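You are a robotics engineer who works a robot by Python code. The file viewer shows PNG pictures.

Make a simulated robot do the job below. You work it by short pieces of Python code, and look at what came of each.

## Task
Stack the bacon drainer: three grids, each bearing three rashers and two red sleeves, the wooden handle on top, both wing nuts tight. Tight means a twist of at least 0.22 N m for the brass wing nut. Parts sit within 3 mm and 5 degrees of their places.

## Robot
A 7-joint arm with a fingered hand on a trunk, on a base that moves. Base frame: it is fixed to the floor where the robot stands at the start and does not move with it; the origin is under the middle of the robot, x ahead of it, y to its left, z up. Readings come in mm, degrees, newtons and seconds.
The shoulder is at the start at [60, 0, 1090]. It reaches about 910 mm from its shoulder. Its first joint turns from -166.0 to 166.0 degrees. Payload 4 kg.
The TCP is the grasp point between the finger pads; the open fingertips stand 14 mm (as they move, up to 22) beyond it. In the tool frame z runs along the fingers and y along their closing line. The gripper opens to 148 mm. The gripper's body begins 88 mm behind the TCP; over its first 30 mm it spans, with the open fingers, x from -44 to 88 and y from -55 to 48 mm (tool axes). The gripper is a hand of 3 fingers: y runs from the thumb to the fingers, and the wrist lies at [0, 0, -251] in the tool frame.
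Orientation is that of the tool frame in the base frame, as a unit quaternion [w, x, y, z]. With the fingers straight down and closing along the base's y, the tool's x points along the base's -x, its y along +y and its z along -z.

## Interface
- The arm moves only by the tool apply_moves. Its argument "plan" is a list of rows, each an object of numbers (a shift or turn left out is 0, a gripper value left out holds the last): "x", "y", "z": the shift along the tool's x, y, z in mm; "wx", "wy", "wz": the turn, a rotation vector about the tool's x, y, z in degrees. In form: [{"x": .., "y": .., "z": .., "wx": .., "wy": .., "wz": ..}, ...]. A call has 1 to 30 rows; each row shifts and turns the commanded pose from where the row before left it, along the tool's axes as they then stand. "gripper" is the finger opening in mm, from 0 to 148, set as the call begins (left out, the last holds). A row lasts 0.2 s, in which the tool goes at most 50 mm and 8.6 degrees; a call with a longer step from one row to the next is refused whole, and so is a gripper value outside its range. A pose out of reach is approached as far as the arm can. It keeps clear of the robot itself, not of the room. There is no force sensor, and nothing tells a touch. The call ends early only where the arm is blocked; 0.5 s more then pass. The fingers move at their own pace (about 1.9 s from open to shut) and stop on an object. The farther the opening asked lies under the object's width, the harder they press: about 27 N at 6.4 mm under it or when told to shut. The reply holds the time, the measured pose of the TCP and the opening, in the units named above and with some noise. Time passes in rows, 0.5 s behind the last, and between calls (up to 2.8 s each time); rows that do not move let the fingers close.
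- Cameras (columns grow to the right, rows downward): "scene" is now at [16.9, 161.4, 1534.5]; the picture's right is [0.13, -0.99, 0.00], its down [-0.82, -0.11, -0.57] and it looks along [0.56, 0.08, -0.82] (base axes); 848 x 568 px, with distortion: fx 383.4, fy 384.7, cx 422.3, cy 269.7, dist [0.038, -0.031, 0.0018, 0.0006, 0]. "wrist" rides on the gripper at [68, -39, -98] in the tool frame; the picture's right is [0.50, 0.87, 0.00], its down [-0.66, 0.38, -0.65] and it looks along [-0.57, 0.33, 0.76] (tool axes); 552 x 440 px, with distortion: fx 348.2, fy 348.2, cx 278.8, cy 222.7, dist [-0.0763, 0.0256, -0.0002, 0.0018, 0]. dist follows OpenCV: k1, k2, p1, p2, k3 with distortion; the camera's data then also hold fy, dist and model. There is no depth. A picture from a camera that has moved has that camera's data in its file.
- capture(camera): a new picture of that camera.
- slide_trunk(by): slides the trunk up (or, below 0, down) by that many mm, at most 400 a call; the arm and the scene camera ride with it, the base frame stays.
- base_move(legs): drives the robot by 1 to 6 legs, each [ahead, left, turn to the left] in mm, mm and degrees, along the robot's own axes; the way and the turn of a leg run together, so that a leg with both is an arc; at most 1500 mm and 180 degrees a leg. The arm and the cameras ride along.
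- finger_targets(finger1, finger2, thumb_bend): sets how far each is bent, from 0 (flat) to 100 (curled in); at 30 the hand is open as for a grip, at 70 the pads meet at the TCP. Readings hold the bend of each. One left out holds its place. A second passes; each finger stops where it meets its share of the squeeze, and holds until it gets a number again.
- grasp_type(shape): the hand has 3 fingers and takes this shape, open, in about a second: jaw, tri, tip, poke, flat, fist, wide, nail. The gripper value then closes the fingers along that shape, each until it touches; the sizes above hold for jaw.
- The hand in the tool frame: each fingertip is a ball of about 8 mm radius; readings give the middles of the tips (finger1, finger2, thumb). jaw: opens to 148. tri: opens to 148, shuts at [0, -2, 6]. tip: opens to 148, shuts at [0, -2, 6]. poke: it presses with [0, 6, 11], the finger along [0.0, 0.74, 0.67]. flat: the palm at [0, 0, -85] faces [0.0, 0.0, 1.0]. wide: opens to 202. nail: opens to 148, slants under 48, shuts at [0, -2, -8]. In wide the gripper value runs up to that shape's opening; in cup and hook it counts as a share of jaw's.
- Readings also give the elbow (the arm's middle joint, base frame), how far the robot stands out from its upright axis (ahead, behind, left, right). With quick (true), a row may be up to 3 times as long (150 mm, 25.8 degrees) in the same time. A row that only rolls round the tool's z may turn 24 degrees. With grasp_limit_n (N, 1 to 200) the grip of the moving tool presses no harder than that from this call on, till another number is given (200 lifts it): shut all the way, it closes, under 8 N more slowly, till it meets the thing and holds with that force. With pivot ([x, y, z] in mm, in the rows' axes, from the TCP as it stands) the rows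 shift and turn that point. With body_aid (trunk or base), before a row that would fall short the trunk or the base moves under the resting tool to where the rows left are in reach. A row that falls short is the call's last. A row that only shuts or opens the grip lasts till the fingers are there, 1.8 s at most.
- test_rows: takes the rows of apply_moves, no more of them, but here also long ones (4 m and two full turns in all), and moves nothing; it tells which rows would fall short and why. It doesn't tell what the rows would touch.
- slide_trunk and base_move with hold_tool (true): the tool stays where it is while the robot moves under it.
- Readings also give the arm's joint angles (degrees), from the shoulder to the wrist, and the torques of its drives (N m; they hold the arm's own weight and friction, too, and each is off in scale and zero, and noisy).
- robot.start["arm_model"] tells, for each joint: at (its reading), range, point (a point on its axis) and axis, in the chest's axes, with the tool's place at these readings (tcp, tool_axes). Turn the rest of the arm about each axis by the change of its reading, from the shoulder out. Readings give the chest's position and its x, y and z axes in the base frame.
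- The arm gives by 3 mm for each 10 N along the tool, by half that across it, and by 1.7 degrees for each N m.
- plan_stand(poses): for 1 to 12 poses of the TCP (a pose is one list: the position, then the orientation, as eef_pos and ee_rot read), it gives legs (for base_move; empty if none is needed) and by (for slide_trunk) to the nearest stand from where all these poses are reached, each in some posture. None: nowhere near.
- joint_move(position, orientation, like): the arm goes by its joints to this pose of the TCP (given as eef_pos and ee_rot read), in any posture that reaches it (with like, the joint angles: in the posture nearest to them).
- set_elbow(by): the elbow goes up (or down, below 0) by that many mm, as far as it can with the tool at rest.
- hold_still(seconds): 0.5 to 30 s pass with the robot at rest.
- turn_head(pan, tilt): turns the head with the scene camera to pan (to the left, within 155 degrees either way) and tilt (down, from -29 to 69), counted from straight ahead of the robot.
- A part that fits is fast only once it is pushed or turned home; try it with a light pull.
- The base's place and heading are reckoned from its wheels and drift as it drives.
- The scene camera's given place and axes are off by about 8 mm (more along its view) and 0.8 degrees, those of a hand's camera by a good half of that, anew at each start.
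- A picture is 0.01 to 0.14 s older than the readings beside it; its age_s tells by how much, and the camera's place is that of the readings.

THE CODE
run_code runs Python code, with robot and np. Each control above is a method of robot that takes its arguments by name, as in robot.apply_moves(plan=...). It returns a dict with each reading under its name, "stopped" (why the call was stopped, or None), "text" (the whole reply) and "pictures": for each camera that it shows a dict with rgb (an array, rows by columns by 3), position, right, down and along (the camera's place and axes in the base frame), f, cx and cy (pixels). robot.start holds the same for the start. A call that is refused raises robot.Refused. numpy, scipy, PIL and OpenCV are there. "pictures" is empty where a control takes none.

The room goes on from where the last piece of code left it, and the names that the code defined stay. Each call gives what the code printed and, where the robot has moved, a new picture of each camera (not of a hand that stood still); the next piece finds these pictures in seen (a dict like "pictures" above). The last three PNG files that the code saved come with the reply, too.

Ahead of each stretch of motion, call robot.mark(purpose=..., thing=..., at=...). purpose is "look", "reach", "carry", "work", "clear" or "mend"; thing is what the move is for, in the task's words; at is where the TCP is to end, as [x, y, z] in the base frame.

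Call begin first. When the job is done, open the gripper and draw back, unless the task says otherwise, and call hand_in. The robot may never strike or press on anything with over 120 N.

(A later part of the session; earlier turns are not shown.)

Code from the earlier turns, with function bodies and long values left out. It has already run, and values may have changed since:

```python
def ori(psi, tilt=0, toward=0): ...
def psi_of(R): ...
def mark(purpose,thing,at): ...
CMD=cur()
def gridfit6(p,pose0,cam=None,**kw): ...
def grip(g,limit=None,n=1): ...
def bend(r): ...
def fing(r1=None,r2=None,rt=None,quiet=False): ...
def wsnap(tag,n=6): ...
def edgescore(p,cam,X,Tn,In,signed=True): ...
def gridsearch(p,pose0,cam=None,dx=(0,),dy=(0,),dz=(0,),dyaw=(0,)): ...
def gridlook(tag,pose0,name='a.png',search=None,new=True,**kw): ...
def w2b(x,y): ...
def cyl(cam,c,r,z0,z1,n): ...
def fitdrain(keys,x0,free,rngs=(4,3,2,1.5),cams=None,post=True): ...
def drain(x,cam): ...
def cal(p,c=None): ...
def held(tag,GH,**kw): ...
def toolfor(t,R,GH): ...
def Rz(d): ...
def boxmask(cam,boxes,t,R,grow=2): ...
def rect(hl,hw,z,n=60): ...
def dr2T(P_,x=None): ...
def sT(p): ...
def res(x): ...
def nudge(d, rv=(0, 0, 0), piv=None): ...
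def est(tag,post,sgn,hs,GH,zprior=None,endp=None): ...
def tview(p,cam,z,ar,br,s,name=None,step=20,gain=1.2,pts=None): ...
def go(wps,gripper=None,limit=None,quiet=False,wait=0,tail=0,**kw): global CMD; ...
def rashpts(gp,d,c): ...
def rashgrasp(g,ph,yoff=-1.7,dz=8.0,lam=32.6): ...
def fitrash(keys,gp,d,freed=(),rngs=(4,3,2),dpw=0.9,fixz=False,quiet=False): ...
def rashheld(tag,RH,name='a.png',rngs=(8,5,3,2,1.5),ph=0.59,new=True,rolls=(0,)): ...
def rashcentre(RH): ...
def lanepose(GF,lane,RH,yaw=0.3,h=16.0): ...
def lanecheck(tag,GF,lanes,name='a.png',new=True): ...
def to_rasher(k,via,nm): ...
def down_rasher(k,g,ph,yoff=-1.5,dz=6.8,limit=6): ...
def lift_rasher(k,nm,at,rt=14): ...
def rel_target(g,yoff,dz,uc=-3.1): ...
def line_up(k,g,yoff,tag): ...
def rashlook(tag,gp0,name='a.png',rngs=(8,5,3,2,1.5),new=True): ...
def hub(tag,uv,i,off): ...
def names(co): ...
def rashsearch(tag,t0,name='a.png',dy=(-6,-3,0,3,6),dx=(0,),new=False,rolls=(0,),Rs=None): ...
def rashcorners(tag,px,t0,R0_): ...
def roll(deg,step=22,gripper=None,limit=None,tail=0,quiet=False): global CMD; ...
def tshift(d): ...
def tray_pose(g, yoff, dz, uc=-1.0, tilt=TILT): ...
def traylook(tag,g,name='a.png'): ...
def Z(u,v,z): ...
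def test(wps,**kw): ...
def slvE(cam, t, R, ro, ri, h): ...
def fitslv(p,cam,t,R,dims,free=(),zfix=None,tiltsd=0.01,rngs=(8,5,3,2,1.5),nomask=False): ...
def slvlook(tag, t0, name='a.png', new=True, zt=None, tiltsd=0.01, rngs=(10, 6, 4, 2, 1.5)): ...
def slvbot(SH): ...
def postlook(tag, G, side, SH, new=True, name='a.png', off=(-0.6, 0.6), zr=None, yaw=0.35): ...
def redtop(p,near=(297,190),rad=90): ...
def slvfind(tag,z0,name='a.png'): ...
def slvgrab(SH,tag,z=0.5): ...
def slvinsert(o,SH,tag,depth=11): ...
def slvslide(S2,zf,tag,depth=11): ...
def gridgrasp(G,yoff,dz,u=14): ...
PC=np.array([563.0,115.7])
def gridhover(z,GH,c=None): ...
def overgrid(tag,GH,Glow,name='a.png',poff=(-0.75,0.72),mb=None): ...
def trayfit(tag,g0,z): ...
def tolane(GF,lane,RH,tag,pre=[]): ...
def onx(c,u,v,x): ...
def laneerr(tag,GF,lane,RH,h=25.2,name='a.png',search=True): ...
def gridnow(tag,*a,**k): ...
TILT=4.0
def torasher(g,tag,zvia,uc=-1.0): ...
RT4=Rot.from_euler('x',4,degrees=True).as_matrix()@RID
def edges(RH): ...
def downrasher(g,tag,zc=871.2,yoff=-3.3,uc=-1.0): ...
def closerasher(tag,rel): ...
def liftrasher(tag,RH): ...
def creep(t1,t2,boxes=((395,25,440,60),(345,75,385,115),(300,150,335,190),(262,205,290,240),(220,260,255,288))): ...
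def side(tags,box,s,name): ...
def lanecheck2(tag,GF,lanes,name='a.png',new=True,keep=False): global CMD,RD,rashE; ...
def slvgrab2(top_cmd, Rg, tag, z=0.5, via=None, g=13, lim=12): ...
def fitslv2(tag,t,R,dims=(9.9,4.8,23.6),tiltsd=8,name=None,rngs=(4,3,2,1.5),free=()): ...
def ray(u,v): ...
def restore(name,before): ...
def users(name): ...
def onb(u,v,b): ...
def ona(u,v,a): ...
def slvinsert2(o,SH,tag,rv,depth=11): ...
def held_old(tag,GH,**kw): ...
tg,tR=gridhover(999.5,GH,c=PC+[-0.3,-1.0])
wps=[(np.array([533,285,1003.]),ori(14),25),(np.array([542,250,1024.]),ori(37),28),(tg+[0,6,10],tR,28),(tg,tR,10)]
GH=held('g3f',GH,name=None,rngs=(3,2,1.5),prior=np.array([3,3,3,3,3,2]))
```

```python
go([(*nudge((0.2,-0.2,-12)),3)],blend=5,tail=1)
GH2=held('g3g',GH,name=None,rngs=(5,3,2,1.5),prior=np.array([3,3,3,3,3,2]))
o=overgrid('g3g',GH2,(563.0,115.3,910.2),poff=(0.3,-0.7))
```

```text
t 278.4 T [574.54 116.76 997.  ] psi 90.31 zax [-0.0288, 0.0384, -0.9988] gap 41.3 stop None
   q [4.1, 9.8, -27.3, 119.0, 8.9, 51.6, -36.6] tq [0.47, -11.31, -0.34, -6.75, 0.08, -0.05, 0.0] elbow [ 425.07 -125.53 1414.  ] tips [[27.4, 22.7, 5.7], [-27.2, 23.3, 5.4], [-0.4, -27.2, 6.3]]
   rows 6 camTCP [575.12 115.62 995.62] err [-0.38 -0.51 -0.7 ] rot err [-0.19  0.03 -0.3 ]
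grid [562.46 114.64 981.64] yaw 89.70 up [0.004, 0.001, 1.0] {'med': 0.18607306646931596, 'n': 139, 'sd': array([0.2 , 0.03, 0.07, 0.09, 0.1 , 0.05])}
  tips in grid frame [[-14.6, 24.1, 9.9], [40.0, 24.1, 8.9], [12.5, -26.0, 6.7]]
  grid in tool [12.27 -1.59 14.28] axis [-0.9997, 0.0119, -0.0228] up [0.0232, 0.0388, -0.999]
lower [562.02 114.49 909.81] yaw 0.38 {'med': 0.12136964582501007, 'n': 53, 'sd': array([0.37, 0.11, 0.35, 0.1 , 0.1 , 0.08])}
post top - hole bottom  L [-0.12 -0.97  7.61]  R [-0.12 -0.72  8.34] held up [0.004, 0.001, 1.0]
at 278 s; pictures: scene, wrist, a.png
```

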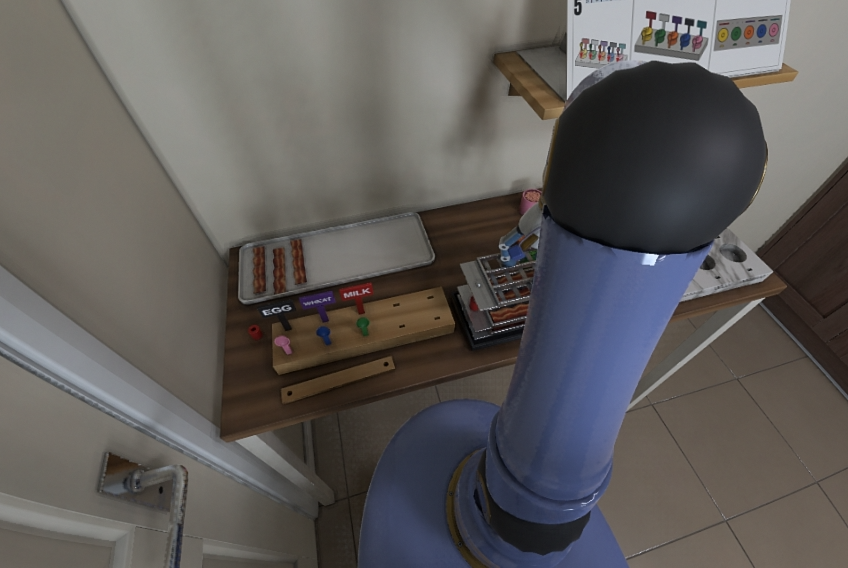

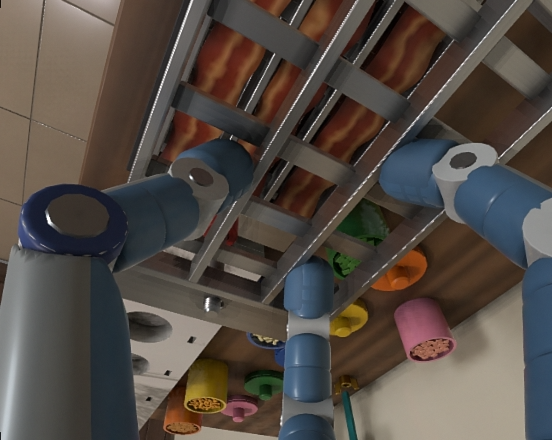

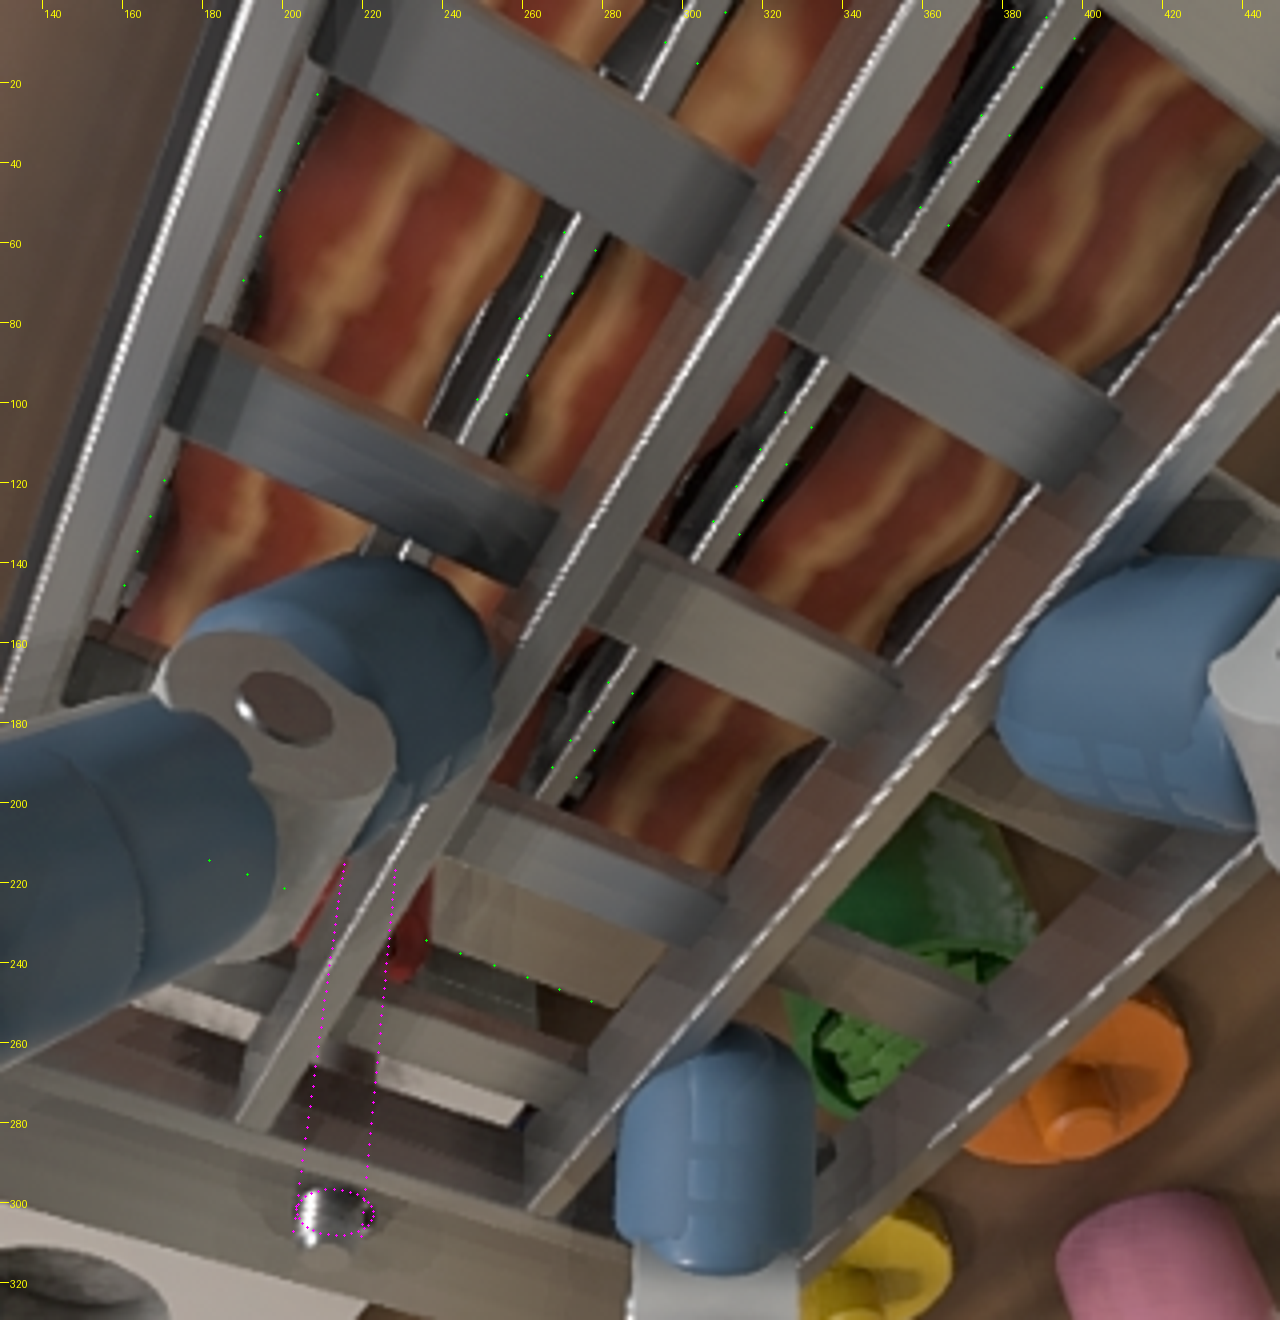

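```python
go([(*nudge((0.2,-0.4,-10)),6),(*nudge((0.4,-0.4,-34)),9),(*nudge((0.4,-0.4,-42.8)),4)],blend=10,tail=1)
GH2=held('g3h',GH2,name='b.png',rngs=(5,3,2,1.5),prior=np.array([3,3,3,3,3,2]))
o=overgrid('g3h',GH2,(563.0,115.3,910.2),poff=(0.3,-0.7),name=None)
```

```text
t 280.3 T [575.17 115.33 953.4 ] psi 90.31 zax [-0.0288, 0.0384, -0.9988] gap 41.3 stop None
   q [5.8, 14.6, -26.0, 122.3, 12.7, 44.2, -40.2] tq [0.81, -11.21, -0.35, -6.0, 0.18, -0.05, -0.07] elbow [ 430.62  -95.29 1409.4 ] tips [[27.4, 22.7, 5.7], [-27.2, 23.3, 5.4], [-0.4, -27.2, 6.3]]
   rows 9 camTCP [574.03 116.03 951.75] err [-1.87  0.3  -1.77] rot err [-0.16  0.02 -0.25]
grid [561.16 115.05 937.76] yaw 89.69 up [0.0, 0.003, 1.0] {'med': 0.1668354869425769, 'n': 146, 'sd': array([0.19, 0.03, 0.07, 0.08, 0.1 , 0.06])}
  tips in grid frame [[-14.4, 24.1, 10.0], [40.2, 24.1, 8.8], [12.8, -26.1, 6.6]]
  grid in tool [12.49 -1.58 14.29] axis [-0.9996, 0.0112, -0.0265] up [0.027, 0.041, -0.9988]
lower [562.63 115.87 909.46] yaw 0.43 {'med': 0.18150446374297285, 'n': 51, 'sd': array([0.13, 0.12, 0.24, 0.1 , 0.1 , 0.1 ])}
post top - hole bottom  L [ 1.77 -0.07 51.48]  R [ 1.77  0.32 51.53] held up [0.0, 0.003, 1.0]
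at 280 s; pictures: scene, wrist, b.png
```

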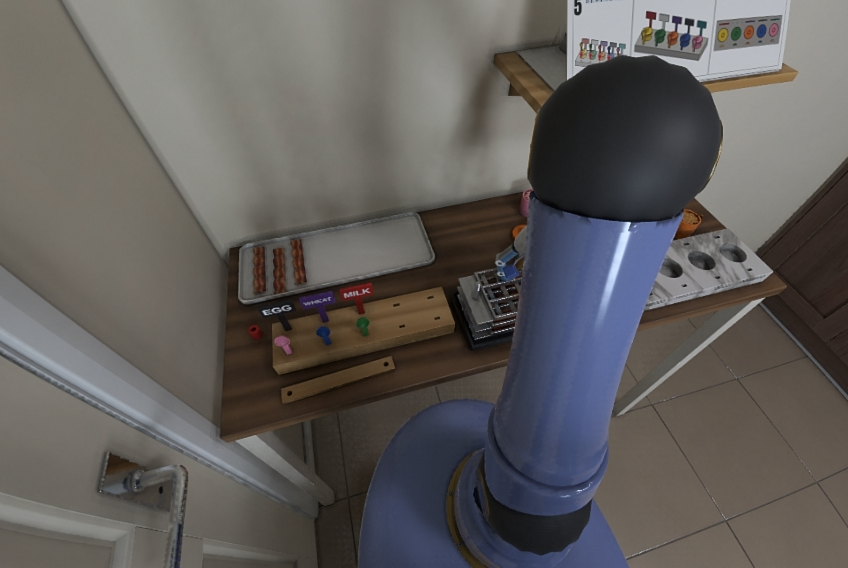

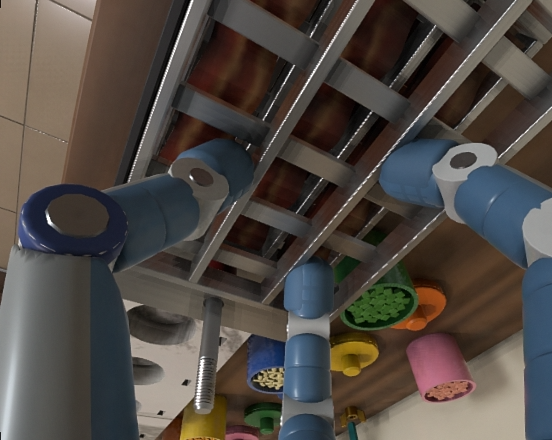

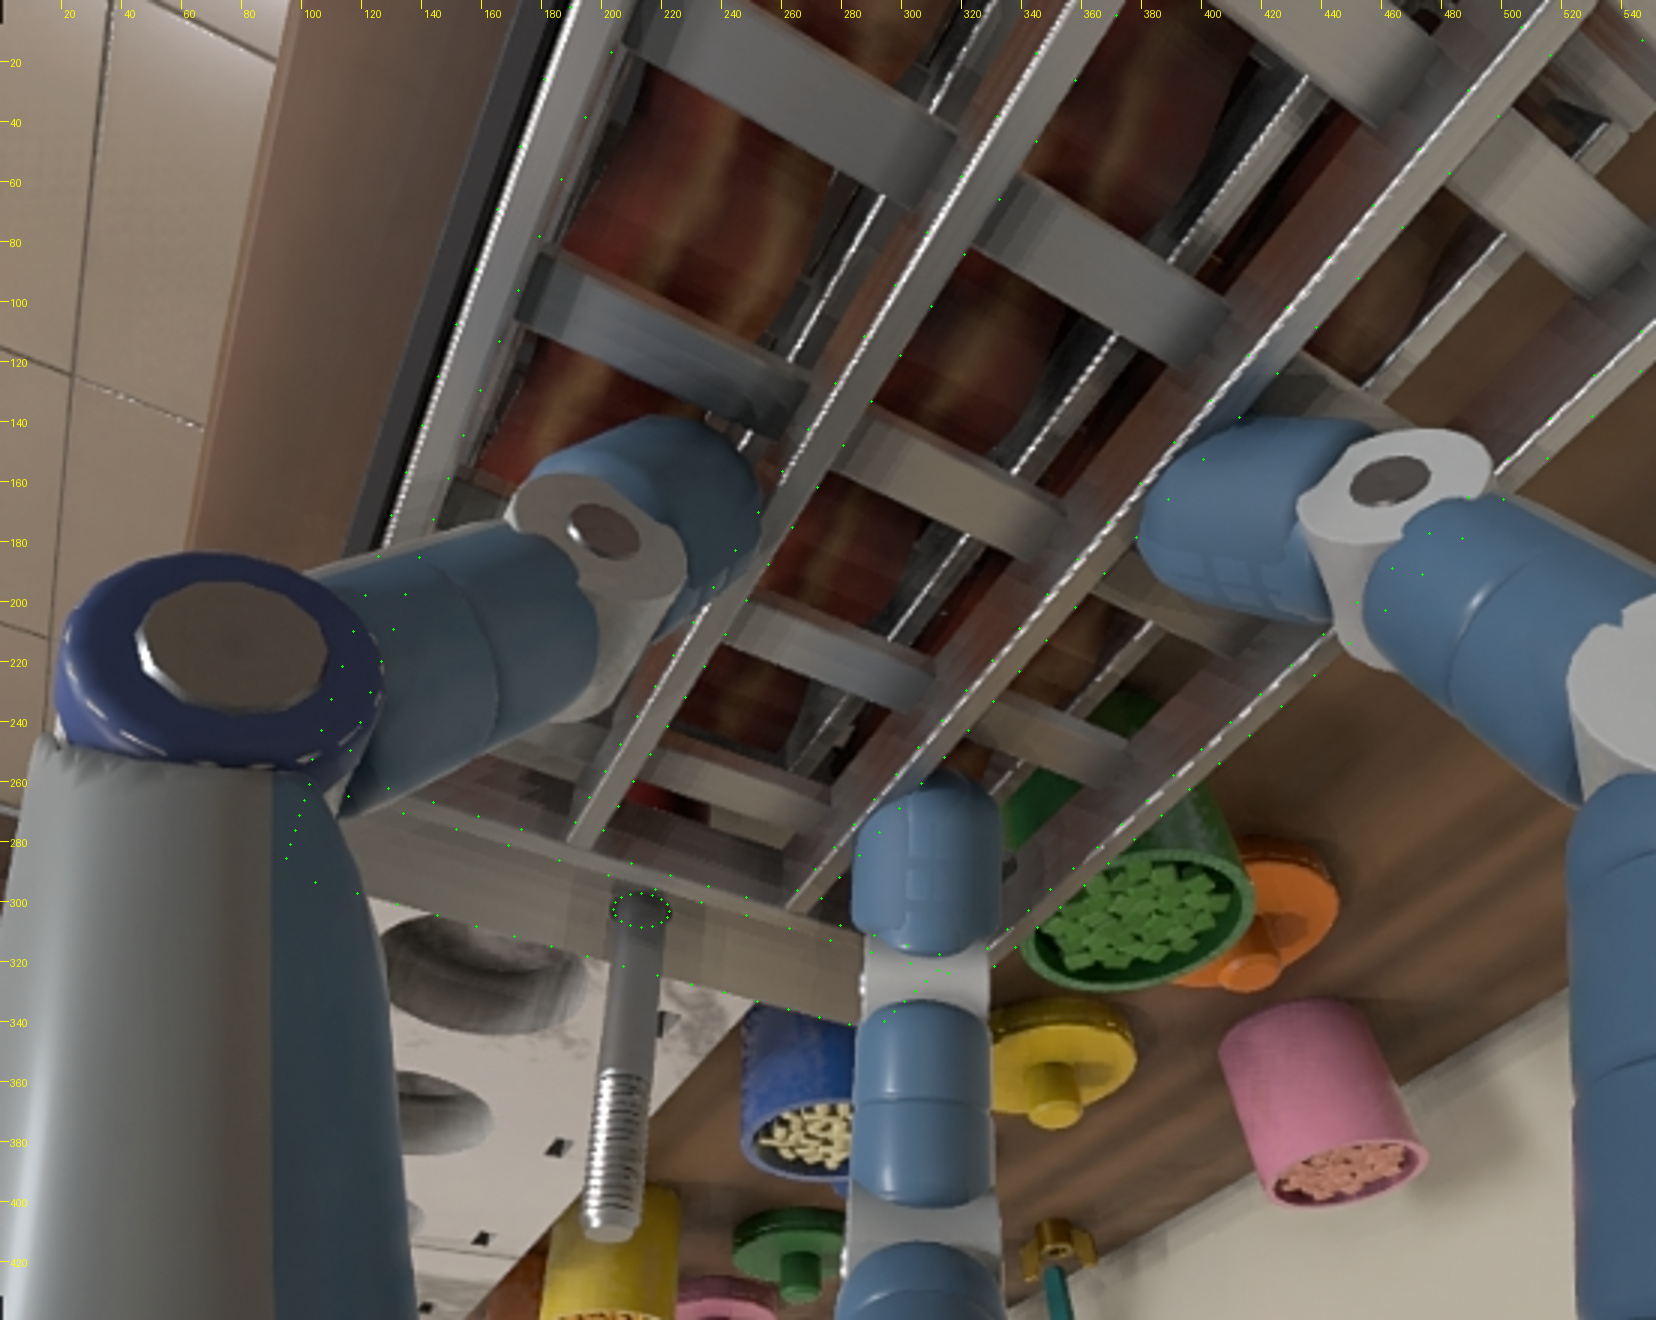

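```python
mark('clear','grid',(570,135,985))
c0=CMD
go([(c0[0]+[0,6.5,1.5],c0[1],4),(c0[0]+[0,7,16],c0[1],10),(c0[0]+[-6,16,32],ori(90),20)],gripper=60,blend=8,tail=1,quiet=True)
wsnap('g3i'); GF3,yw=gridnow('g3i',(562.5,115.5,938.3),None,name='b.png')
def torasher2(g,tag,zvia,uc=-1.0,rise=True,zb=2.0):
    tg,tR=tray_pose(g,-3.3,9.6,uc=uc,tilt=TILT); tg=tg+[0,0,zb]
    mark('reach','rasher',tg); c0=CMD
    if rise: go([(c0[0]+[-2,4,16],c0[1],14)],blend=8,quiet=True)
    wps=[(np.array([520,max(225,c0[0][1]+70),zvia]),ori(65),35),(np.array([380,320,965.]),ori(35),44),(tg+[50,-8,50],ori(g[3]+6,3,-90),44),(tg+[2,0,22],tR,25),(tg+[0,0,13],tR,8)]
    go(wps,gripper=50,limit=9,quiet=True)
    fing(None,None,25)
    return traylook(tag,g)
g=torasher2(np.array([140.6,355.4,870.8,-0.5]),'r3a',990,rise=False)
```

```text
grid (command frame) [563.68 115.04 939.14] yaw 0.42 {'med': 0.08913491080028065, 'n': 147, 'sd': array([0.15, 0.02, 0.08, 0.1 , 0.13, 0.05])}
t 286.4 T [134.88 355.39 894.5 ] psi -0.45 zax [-0.0647, -0.0013, -0.9979] gap 36.8 stop None
   q [-23.5, 58.4, 1.4, 54.4, 2.5, 65.8, -67.6] tq [0.45, -23.01, 0.77, -6.97, 0.04, -0.06, -0.03] elbow [ 278.25   68.46 1238.4 ] tips [[27.6, 15.8, 6.3], [-29.2, 16.7, 5.9], [0.3, -26.7, 6.3]]
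   bend [57.0, 56.0, 60.0] camTCP [136.48 354.6  893.54] err [-0.11  0.62 -1.97] rot err [-0.05 -0.23  0.04]
rasher [142.1  356.02 872.96  -1.49] inl 54 | in tool [-1.61 -5.7  22.3 ] | meas-cmd [-1.51  0.22 -2.07] [-0.05 -0.23  0.04]
at 286 s; pictures: scene, wrist, b.png, a.png
```

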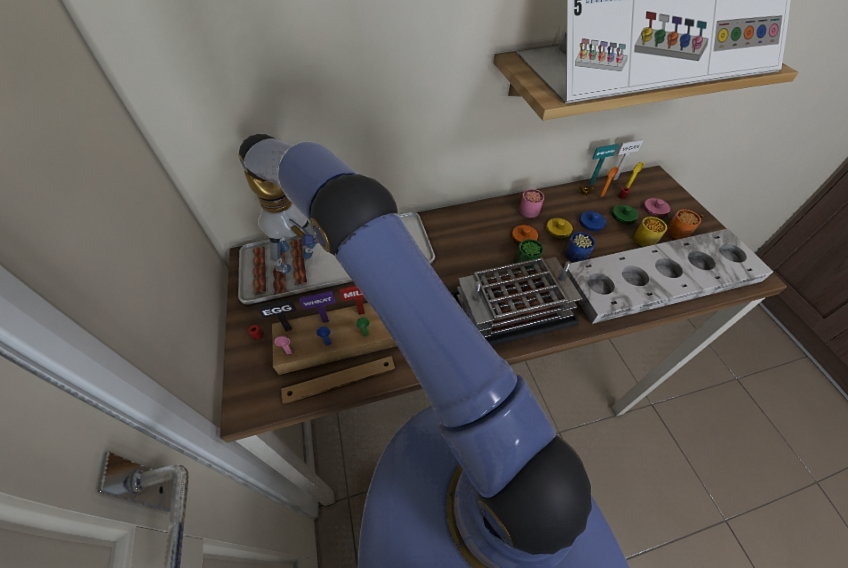

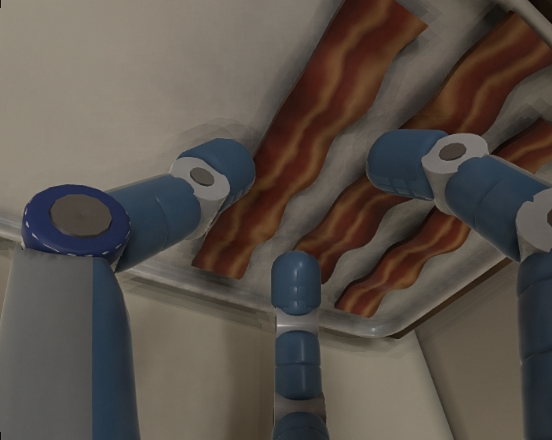

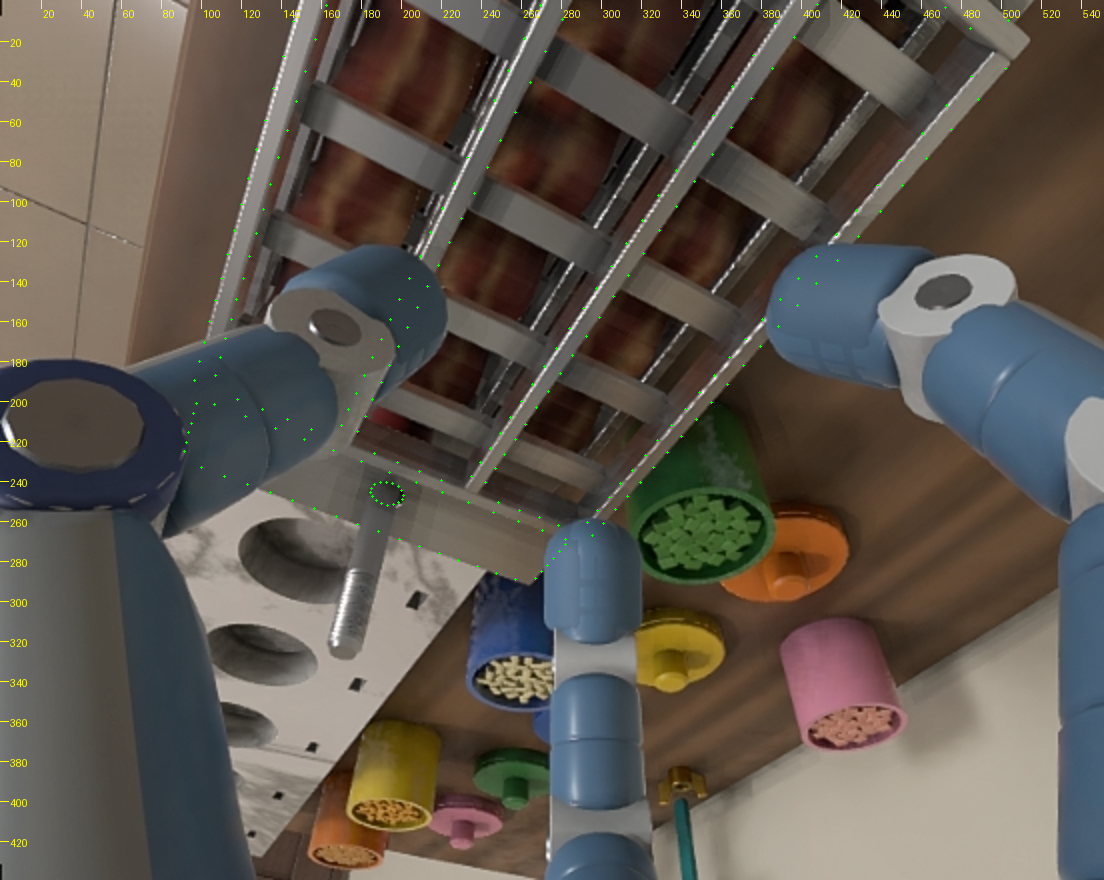

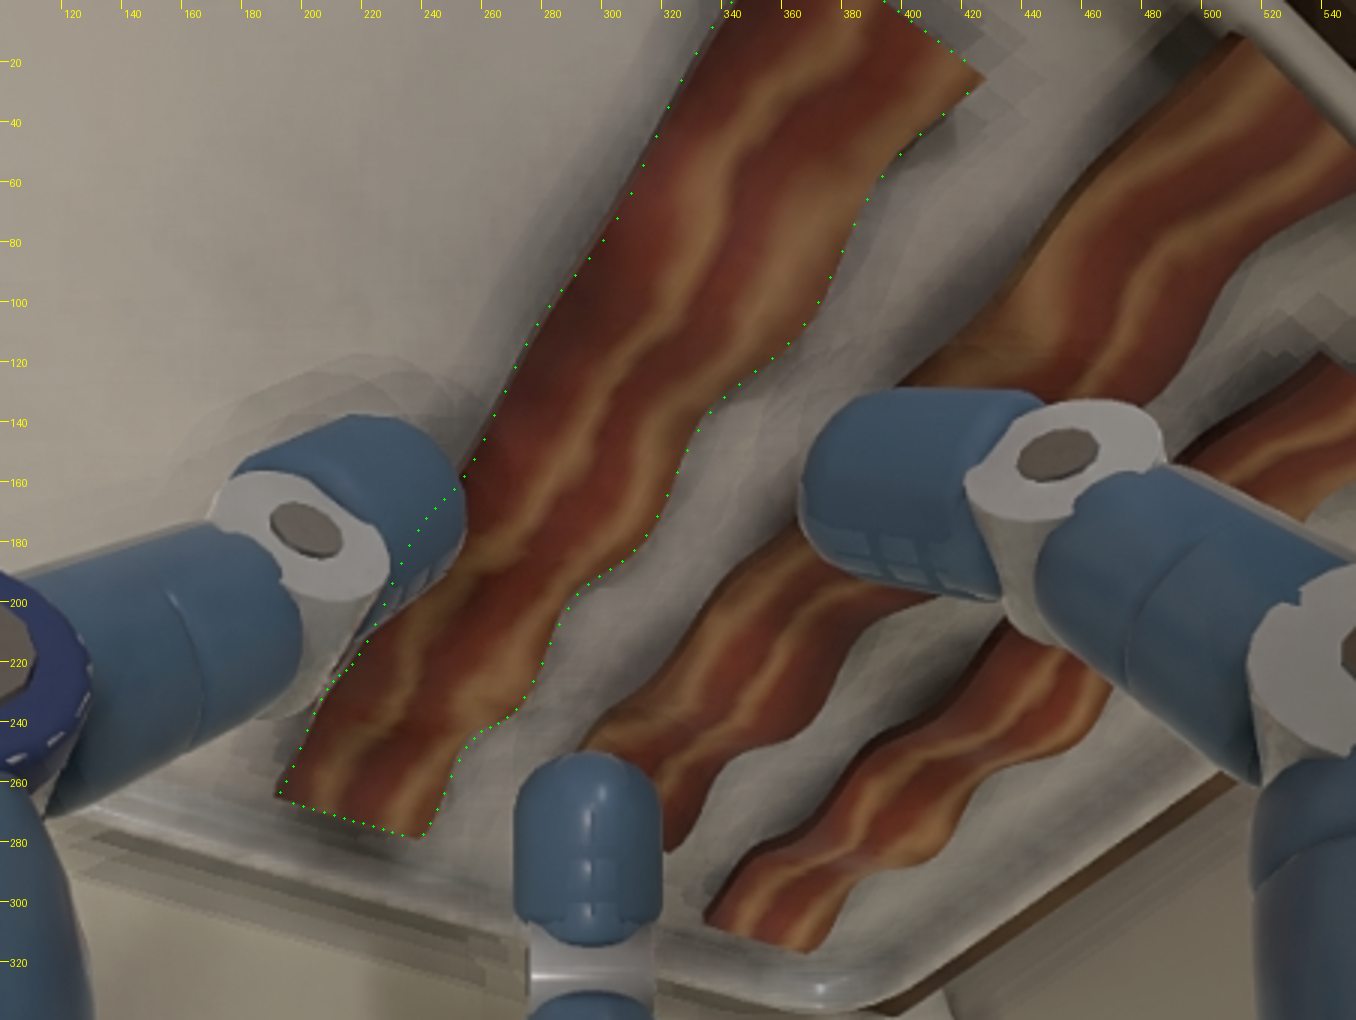

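```python
def grabrasher(g,tag,yoff=-2.6,zc=871.6):
    g,rel=downrasher(g,tag,zc=zc,yoff=yoff)
    if not(rel[2]<10.3 and -5<rel[1]<-1): return None,rel
    r=fing(None,None,7.5)
    if r['fingertips'][2][1]<-21.2: RHn,ze=closerasher(tag,rel)
    else: RHn=rashsearch(tag+'c',(rel[0],3,11),dy=(-2,0,2),new=True,Rs=RT4); edges(RHn)
    return RHn,rel
RHn,rel=grabrasher(g,'r3')
```

```text
move [  2.21   0.6  -13.57]
t 287.8 T [138.18 356.   881.8 ] psi -1.38 zax [-0.0647, -0.0018, -0.9979] gap 36.0 stop None
   q [-23.1, 59.5, 1.6, 54.6, 2.2, 64.6, -68.7] tq [0.05, -22.28, 0.78, -6.17, 0.13, 0.05, 0.02] elbow [ 280.31   69.84 1228.2 ] tips [[27.6, 15.8, 6.3], [-29.2, 16.7, 5.9], [-0.1, -25.6, 5.6]]
   rows 6 camTCP [138.37 356.42 880.44] err [-0.43  1.85 -1.5 ] rot err [ 0.03 -0.35 -0.15]
rasher [141.89 355.26 872.47  -1.5 ] inl 58 | in tool [-0.24 -2.35  9.42] | meas-cmd [-1.83  1.45 -1.6 ] [ 0.03 -0.35 -0.15]
t 288.6 T [137.2  355.14 881.5 ] psi -1.27 zax [-0.0608, -0.0022, -0.9981] gap 33.7 stop None
   q [-23.2, 59.4, 1.6, 54.6, 2.2, 64.8, -68.6] tq [-0.17, -20.93, 1.47, -6.22, 0.35, -0.11, 0.0] elbow [ 280.31   69.84 1228.2 ] tips [[27.6, 15.8, 6.3], [-29.2, 16.7, 5.9], [-0.2, -22.9, 7.6]]
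   bend [57.0, 56.0, 63.0] camTCP [138.72 355.71 881.16] err [-0.09  1.14 -0.78] rot err [ 0.02 -0.42 -0.15]
t 289.5 T [140.76 355.57 882.9 ] psi -1.27 zax [-0.0625, 0.0, -0.998] gap 32.1 stop None
   q [-23.2, 59.4, 1.5, 54.5, 2.1, 64.9, -68.6] tq [-0.54, -19.61, 1.85, -5.68, 0.52, -0.17, -0.03] elbow [ 280.31   69.84 1228.2 ] tips [[27.8, 17.4, 6.7], [-29.4, 16.5, 6.0], [-0.1, -20.0, 8.9]]
   bend [56.0, 56.0, 66.0] camTCP [139.21 355.31 882.21] err [0.41 0.73 0.28] rot err [ 0.02 -0.47 -0.26]
rasher in tool [-0.48  0.36 11.16] axis [-1.0, -0.006, 0.003] roll 4.8 inl 53 {'med': 0.2943154240533059, 'n': 71, 'sd': array([0.05, 0.16, 0.38, 0.84, 0.37, 0.19])}
   finger-side edge [27.93 12.49 12.07] [-28.06  12.16  12.26] thumb-side [  0.07 -11.59  10.16]
at 290 s; pictures: scene, wrist, a.png
```

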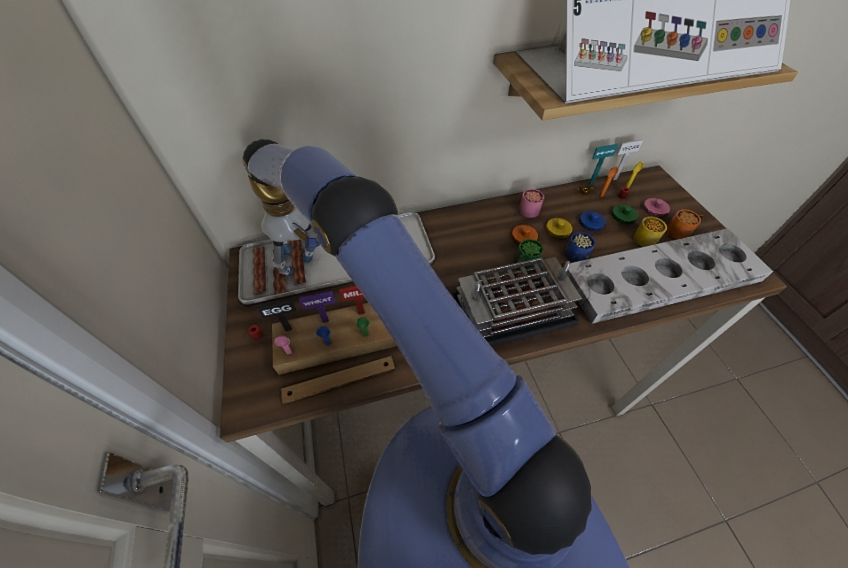

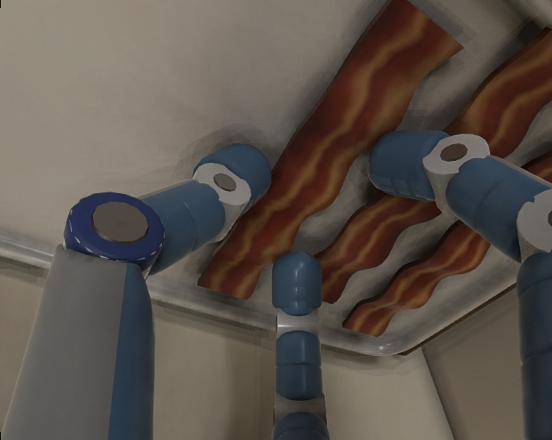

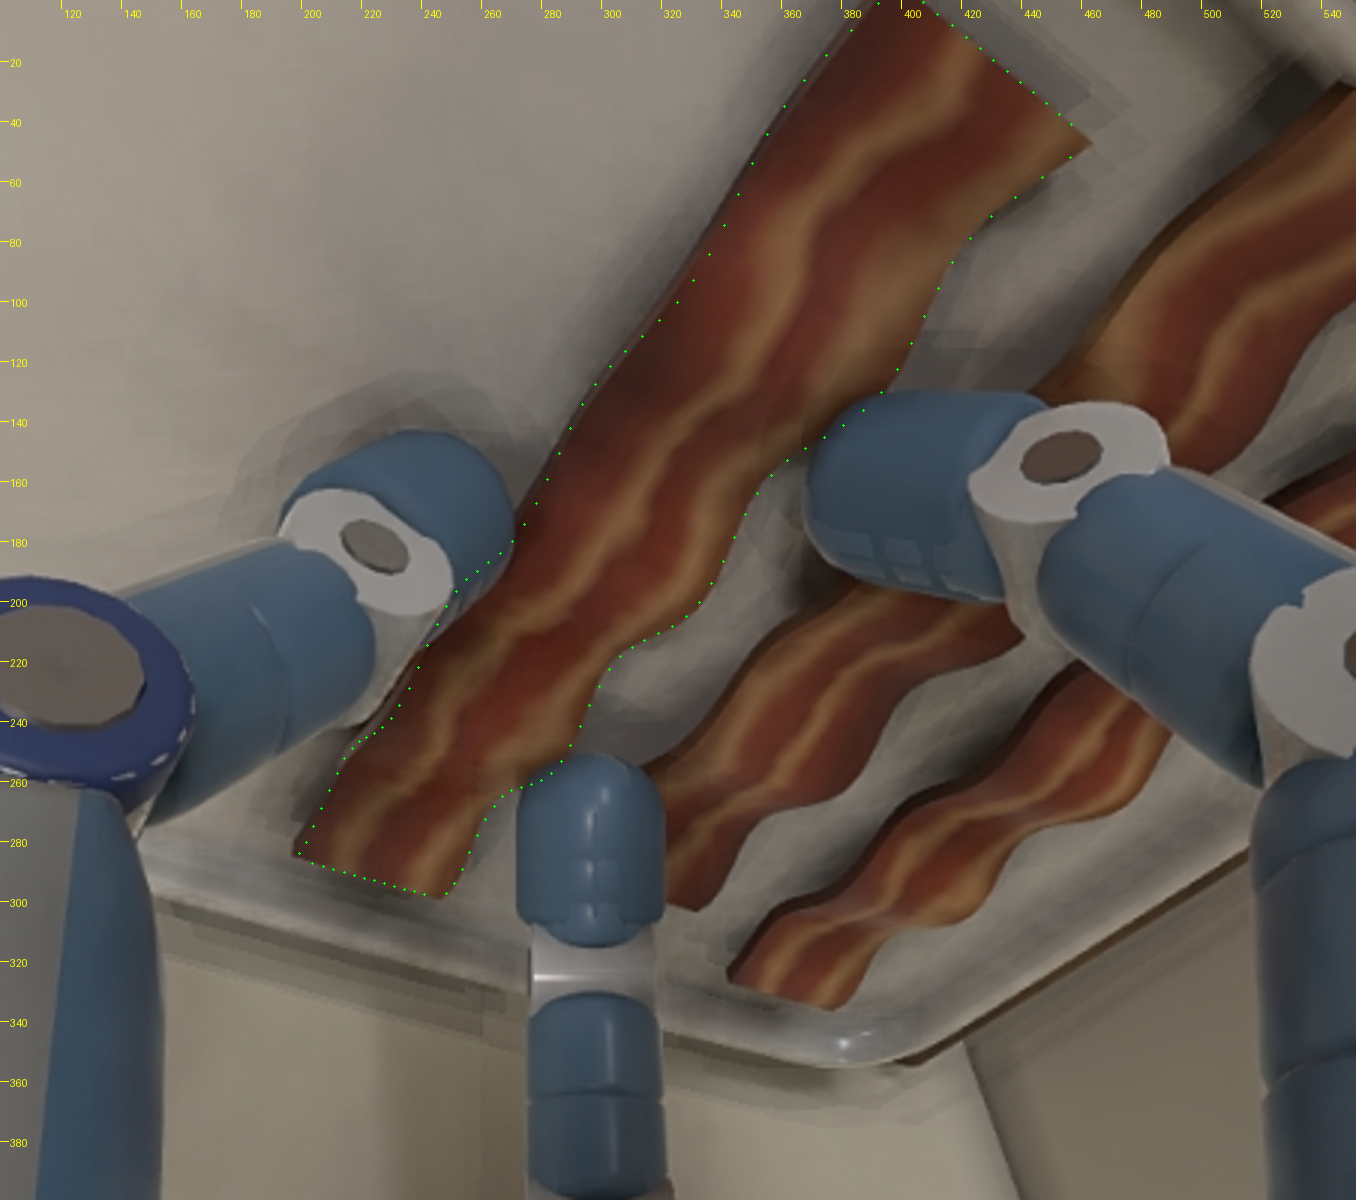

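```python
GF3=np.array([563.0,115.3,938.6])
mark('carry','rasher',(561,147,968))
RH,ze=liftrasher('r3d',RHn)
if ze<14.1 and abs(RH[0][1]-1.6)<1.5:
    RH,t,e=tolane(GF3,1,RH,'p3',pre=[(np.array([370,342,940.]),ori(12,2,-90),38),(np.array([480,305,980.]),ori(40),38)])
    print(e); edges(RH)
```

```text
t 291.4 T [161.46 354.84 904.1 ] psi -1.27 zax [-0.065, -0.0037, -0.9979] gap 31.3 stop None
   q [-21.0, 55.5, 1.8, 58.0, 2.2, 65.3, -70.6] tq [0.32, -22.18, 0.77, -7.41, 0.05, -0.01, -0.01] elbow [ 294.62   69.69 1250.3 ] tips [[28.1, 17.4, 5.8], [-29.1, 17.9, 5.5], [0.2, -18.3, 10.8]]
   rows 7 camTCP [161.92 355.16 903.22] err [ 1.12  0.58 -2.72] rot err [-0.02 -0.3  -0.3 ]
rasher in tool [-0.52  1.46 13.2 ] axis [-1.0, -0.001, 0.01] roll 1.1 inl 51 {'med': 0.13362934373153257, 'n': 65, 'sd': array([0.04, 0.14, 0.3 , 0.38, 0.28, 0.13])}
   finger-side edge [27.99 13.49 13.16] [-28.01  13.42  13.69] thumb-side [  0.01 -10.54  12.96]
t 295.7 T [561.14 149.11 975.6 ] psi 89.90 zax [0.0052, -0.0036, -1.0] gap 31.2 stop None
   q [2.1, 16.3, -24.4, 114.9, 8.2, 50.5, -31.5] tq [0.94, -11.35, -0.63, -5.87, 0.05, -0.06, -0.07] elbow [ 423.76  -84.37 1405.2 ] tips [[28.1, 17.4, 5.8], [-29.1, 17.9, 5.5], [0.2, -18.3, 10.8]]
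   rows 20 camTCP [561.69 148.07 974.29] err [ 0.78  0.55 -0.21] rot err [-0.09 -0.29 -0.07]
rasher in tool [-0.61  1.63 13.85] axis [-1.0, -0.005, 0.003] roll 0.1 inl 52 {'med': 0.18759241183515513, 'n': 65, 'sd': array([0.05, 0.17, 0.41, 0.62, 0.41, 0.18])}
grid (command frame) [562.97 115.31 938.02] yaw 0.45 {'med': 0.11571535636387578, 'n': 73, 'sd': array([0.1 , 0.02, 0.12, 0.16, 0.11, 0.05])}
  rasher in grid [ 0.35 34.37 36.45] yaw -0.41
[ 0.21  0.24 11.38]
   finger-side edge [27.94 13.77 13.8 ] [-28.06  13.5   13.96] thumb-side [  0.06 -10.37  13.82]
at 296 s; pictures: scene, wrist, a.png
```

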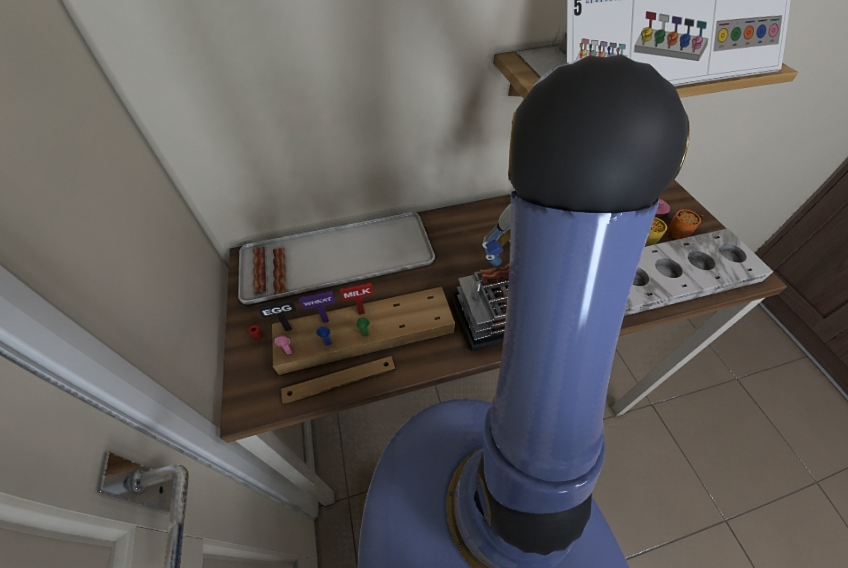

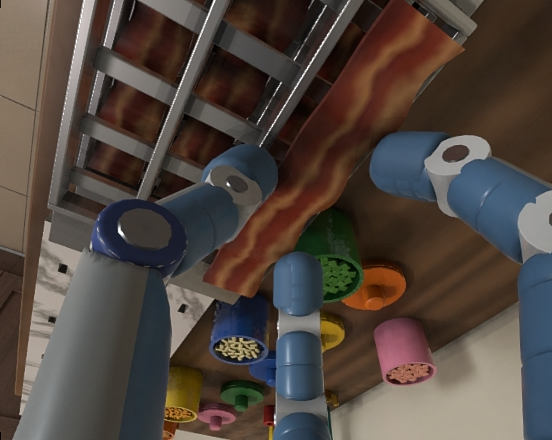

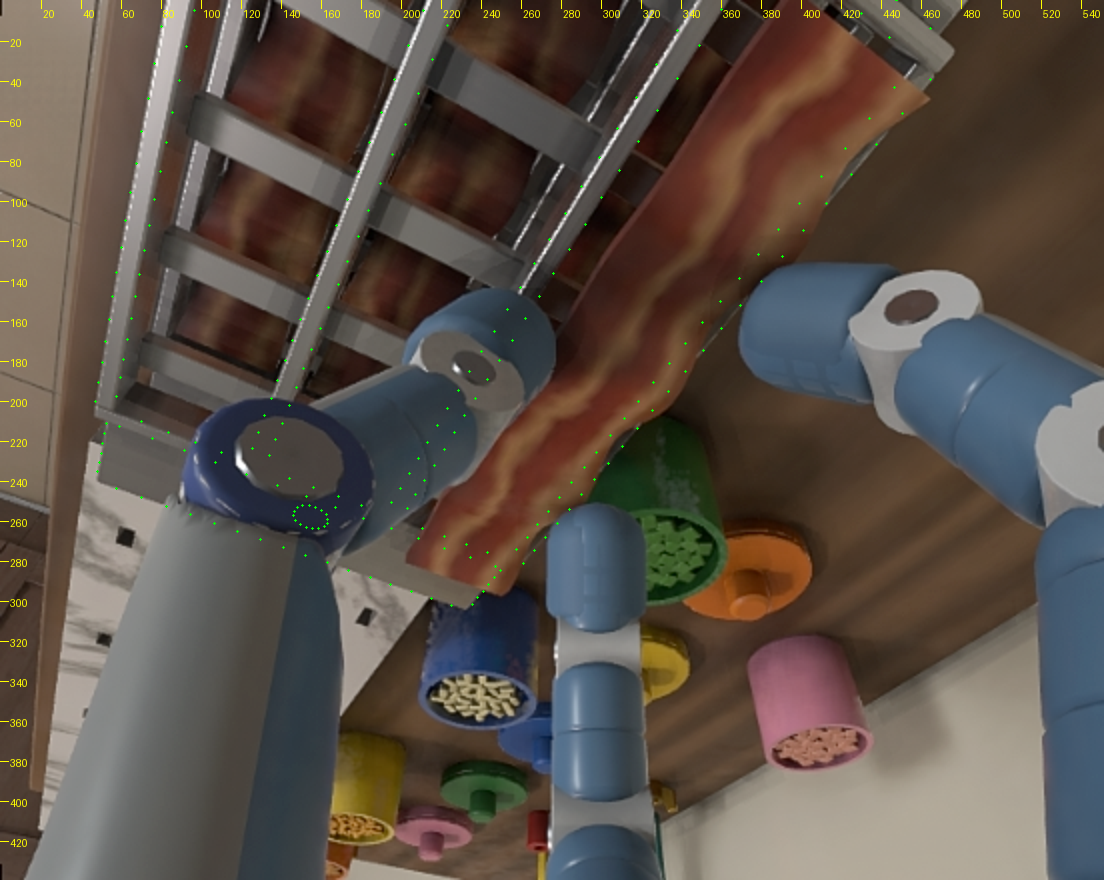

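```python
def droprasher(tag,t,lane,RH,e,yaw=0.4,lanes=None):
    hgt=e[2]+25.2
    go([(*nudge([-e[0],-e[1]-0.6,30.2-hgt],rv=(0,0,yaw)),3)],tail=1)
    wsnap(tag+'b'); RH,t,e=laneerr(tag+'b',t,lane,RH,h=29.8,search=False,name=None)
    if abs(e[0])<1.5 and -2.0<e[1]<0.9 and -1.3<e[2]<1.3:
        mark('clear','rasher',CMD[0]+[0,0,16]); fing(48,48,23); lanecheck2(tag+'c',t,lanes or (lane,)); return True,t,e
    return False,t,e
ok,t,e=droprasher('p3',t,1,RH,e)
```

```text
t 296.8 T [560.3  148.72 970.  ] psi 89.17 zax [-0.0016, -0.0012, -1.0] gap 31.2 stop None
   q [2.8, 16.9, -24.0, 115.5, 9.1, 49.5, -33.1] tq [0.61, -12.28, -0.8, -6.05, 0.05, -0.02, 0.0] elbow [ 423.03  -83.64 1404.9 ] tips [[28.1, 17.4, 5.8], [-29.1, 17.9, 5.5], [0.2, -18.3, 10.8]]
   rows 5 camTCP [560.39 146.81 967.05] err [-0.31  0.12 -1.07] rot err [-0.14  0.13 -0.03]
grid (command frame) [562.49 115.22 938.86] yaw 0.35 {'med': 0.15272037459384954, 'n': 67, 'sd': array([0.07, 0.03, 0.1 , 0.17, 0.11, 0.04])}
  rasher in grid [ 0.61 33.58 29.25] yaw 0.12
error [ 0.4  -0.51 -0.45]
t 298.1 T [560.39 148.69 970.1 ] psi 89.33 zax [-0.0016, -0.0012, -1.0] gap 50.2 stop None
   q [2.8, 16.9, -24.0, 115.5, 9.1, 49.5, -33.0] tq [0.43, -11.95, -0.72, -6.04, 0.0, -0.01, 0.0] elbow [ 423.03  -83.64 1404.9 ] tips [[41.0, 24.3, 5.6], [-41.9, 24.3, 5.8], [0.3, -26.3, 6.2]]
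   bend [48.0, 48.0, 61.0] camTCP [560.52 146.75 967.06] err [-0.19  0.07 -1.06] rot err [-0.12  0.13 -0.08]
grid (command frame) [562.83 115.27 938.52] yaw 0.27 {'med': 0.11314676891344654, 'n': 151, 'sd': array([0.08, 0.02, 0.05, 0.08, 0.08, 0.03])}
lane 1 offset [-0.05  0.32  0.  ] yaw 0.32 inl 69 | free z [-0.06  0.08  0.47]
at 298 s; pictures: scene, wrist, a.png
```

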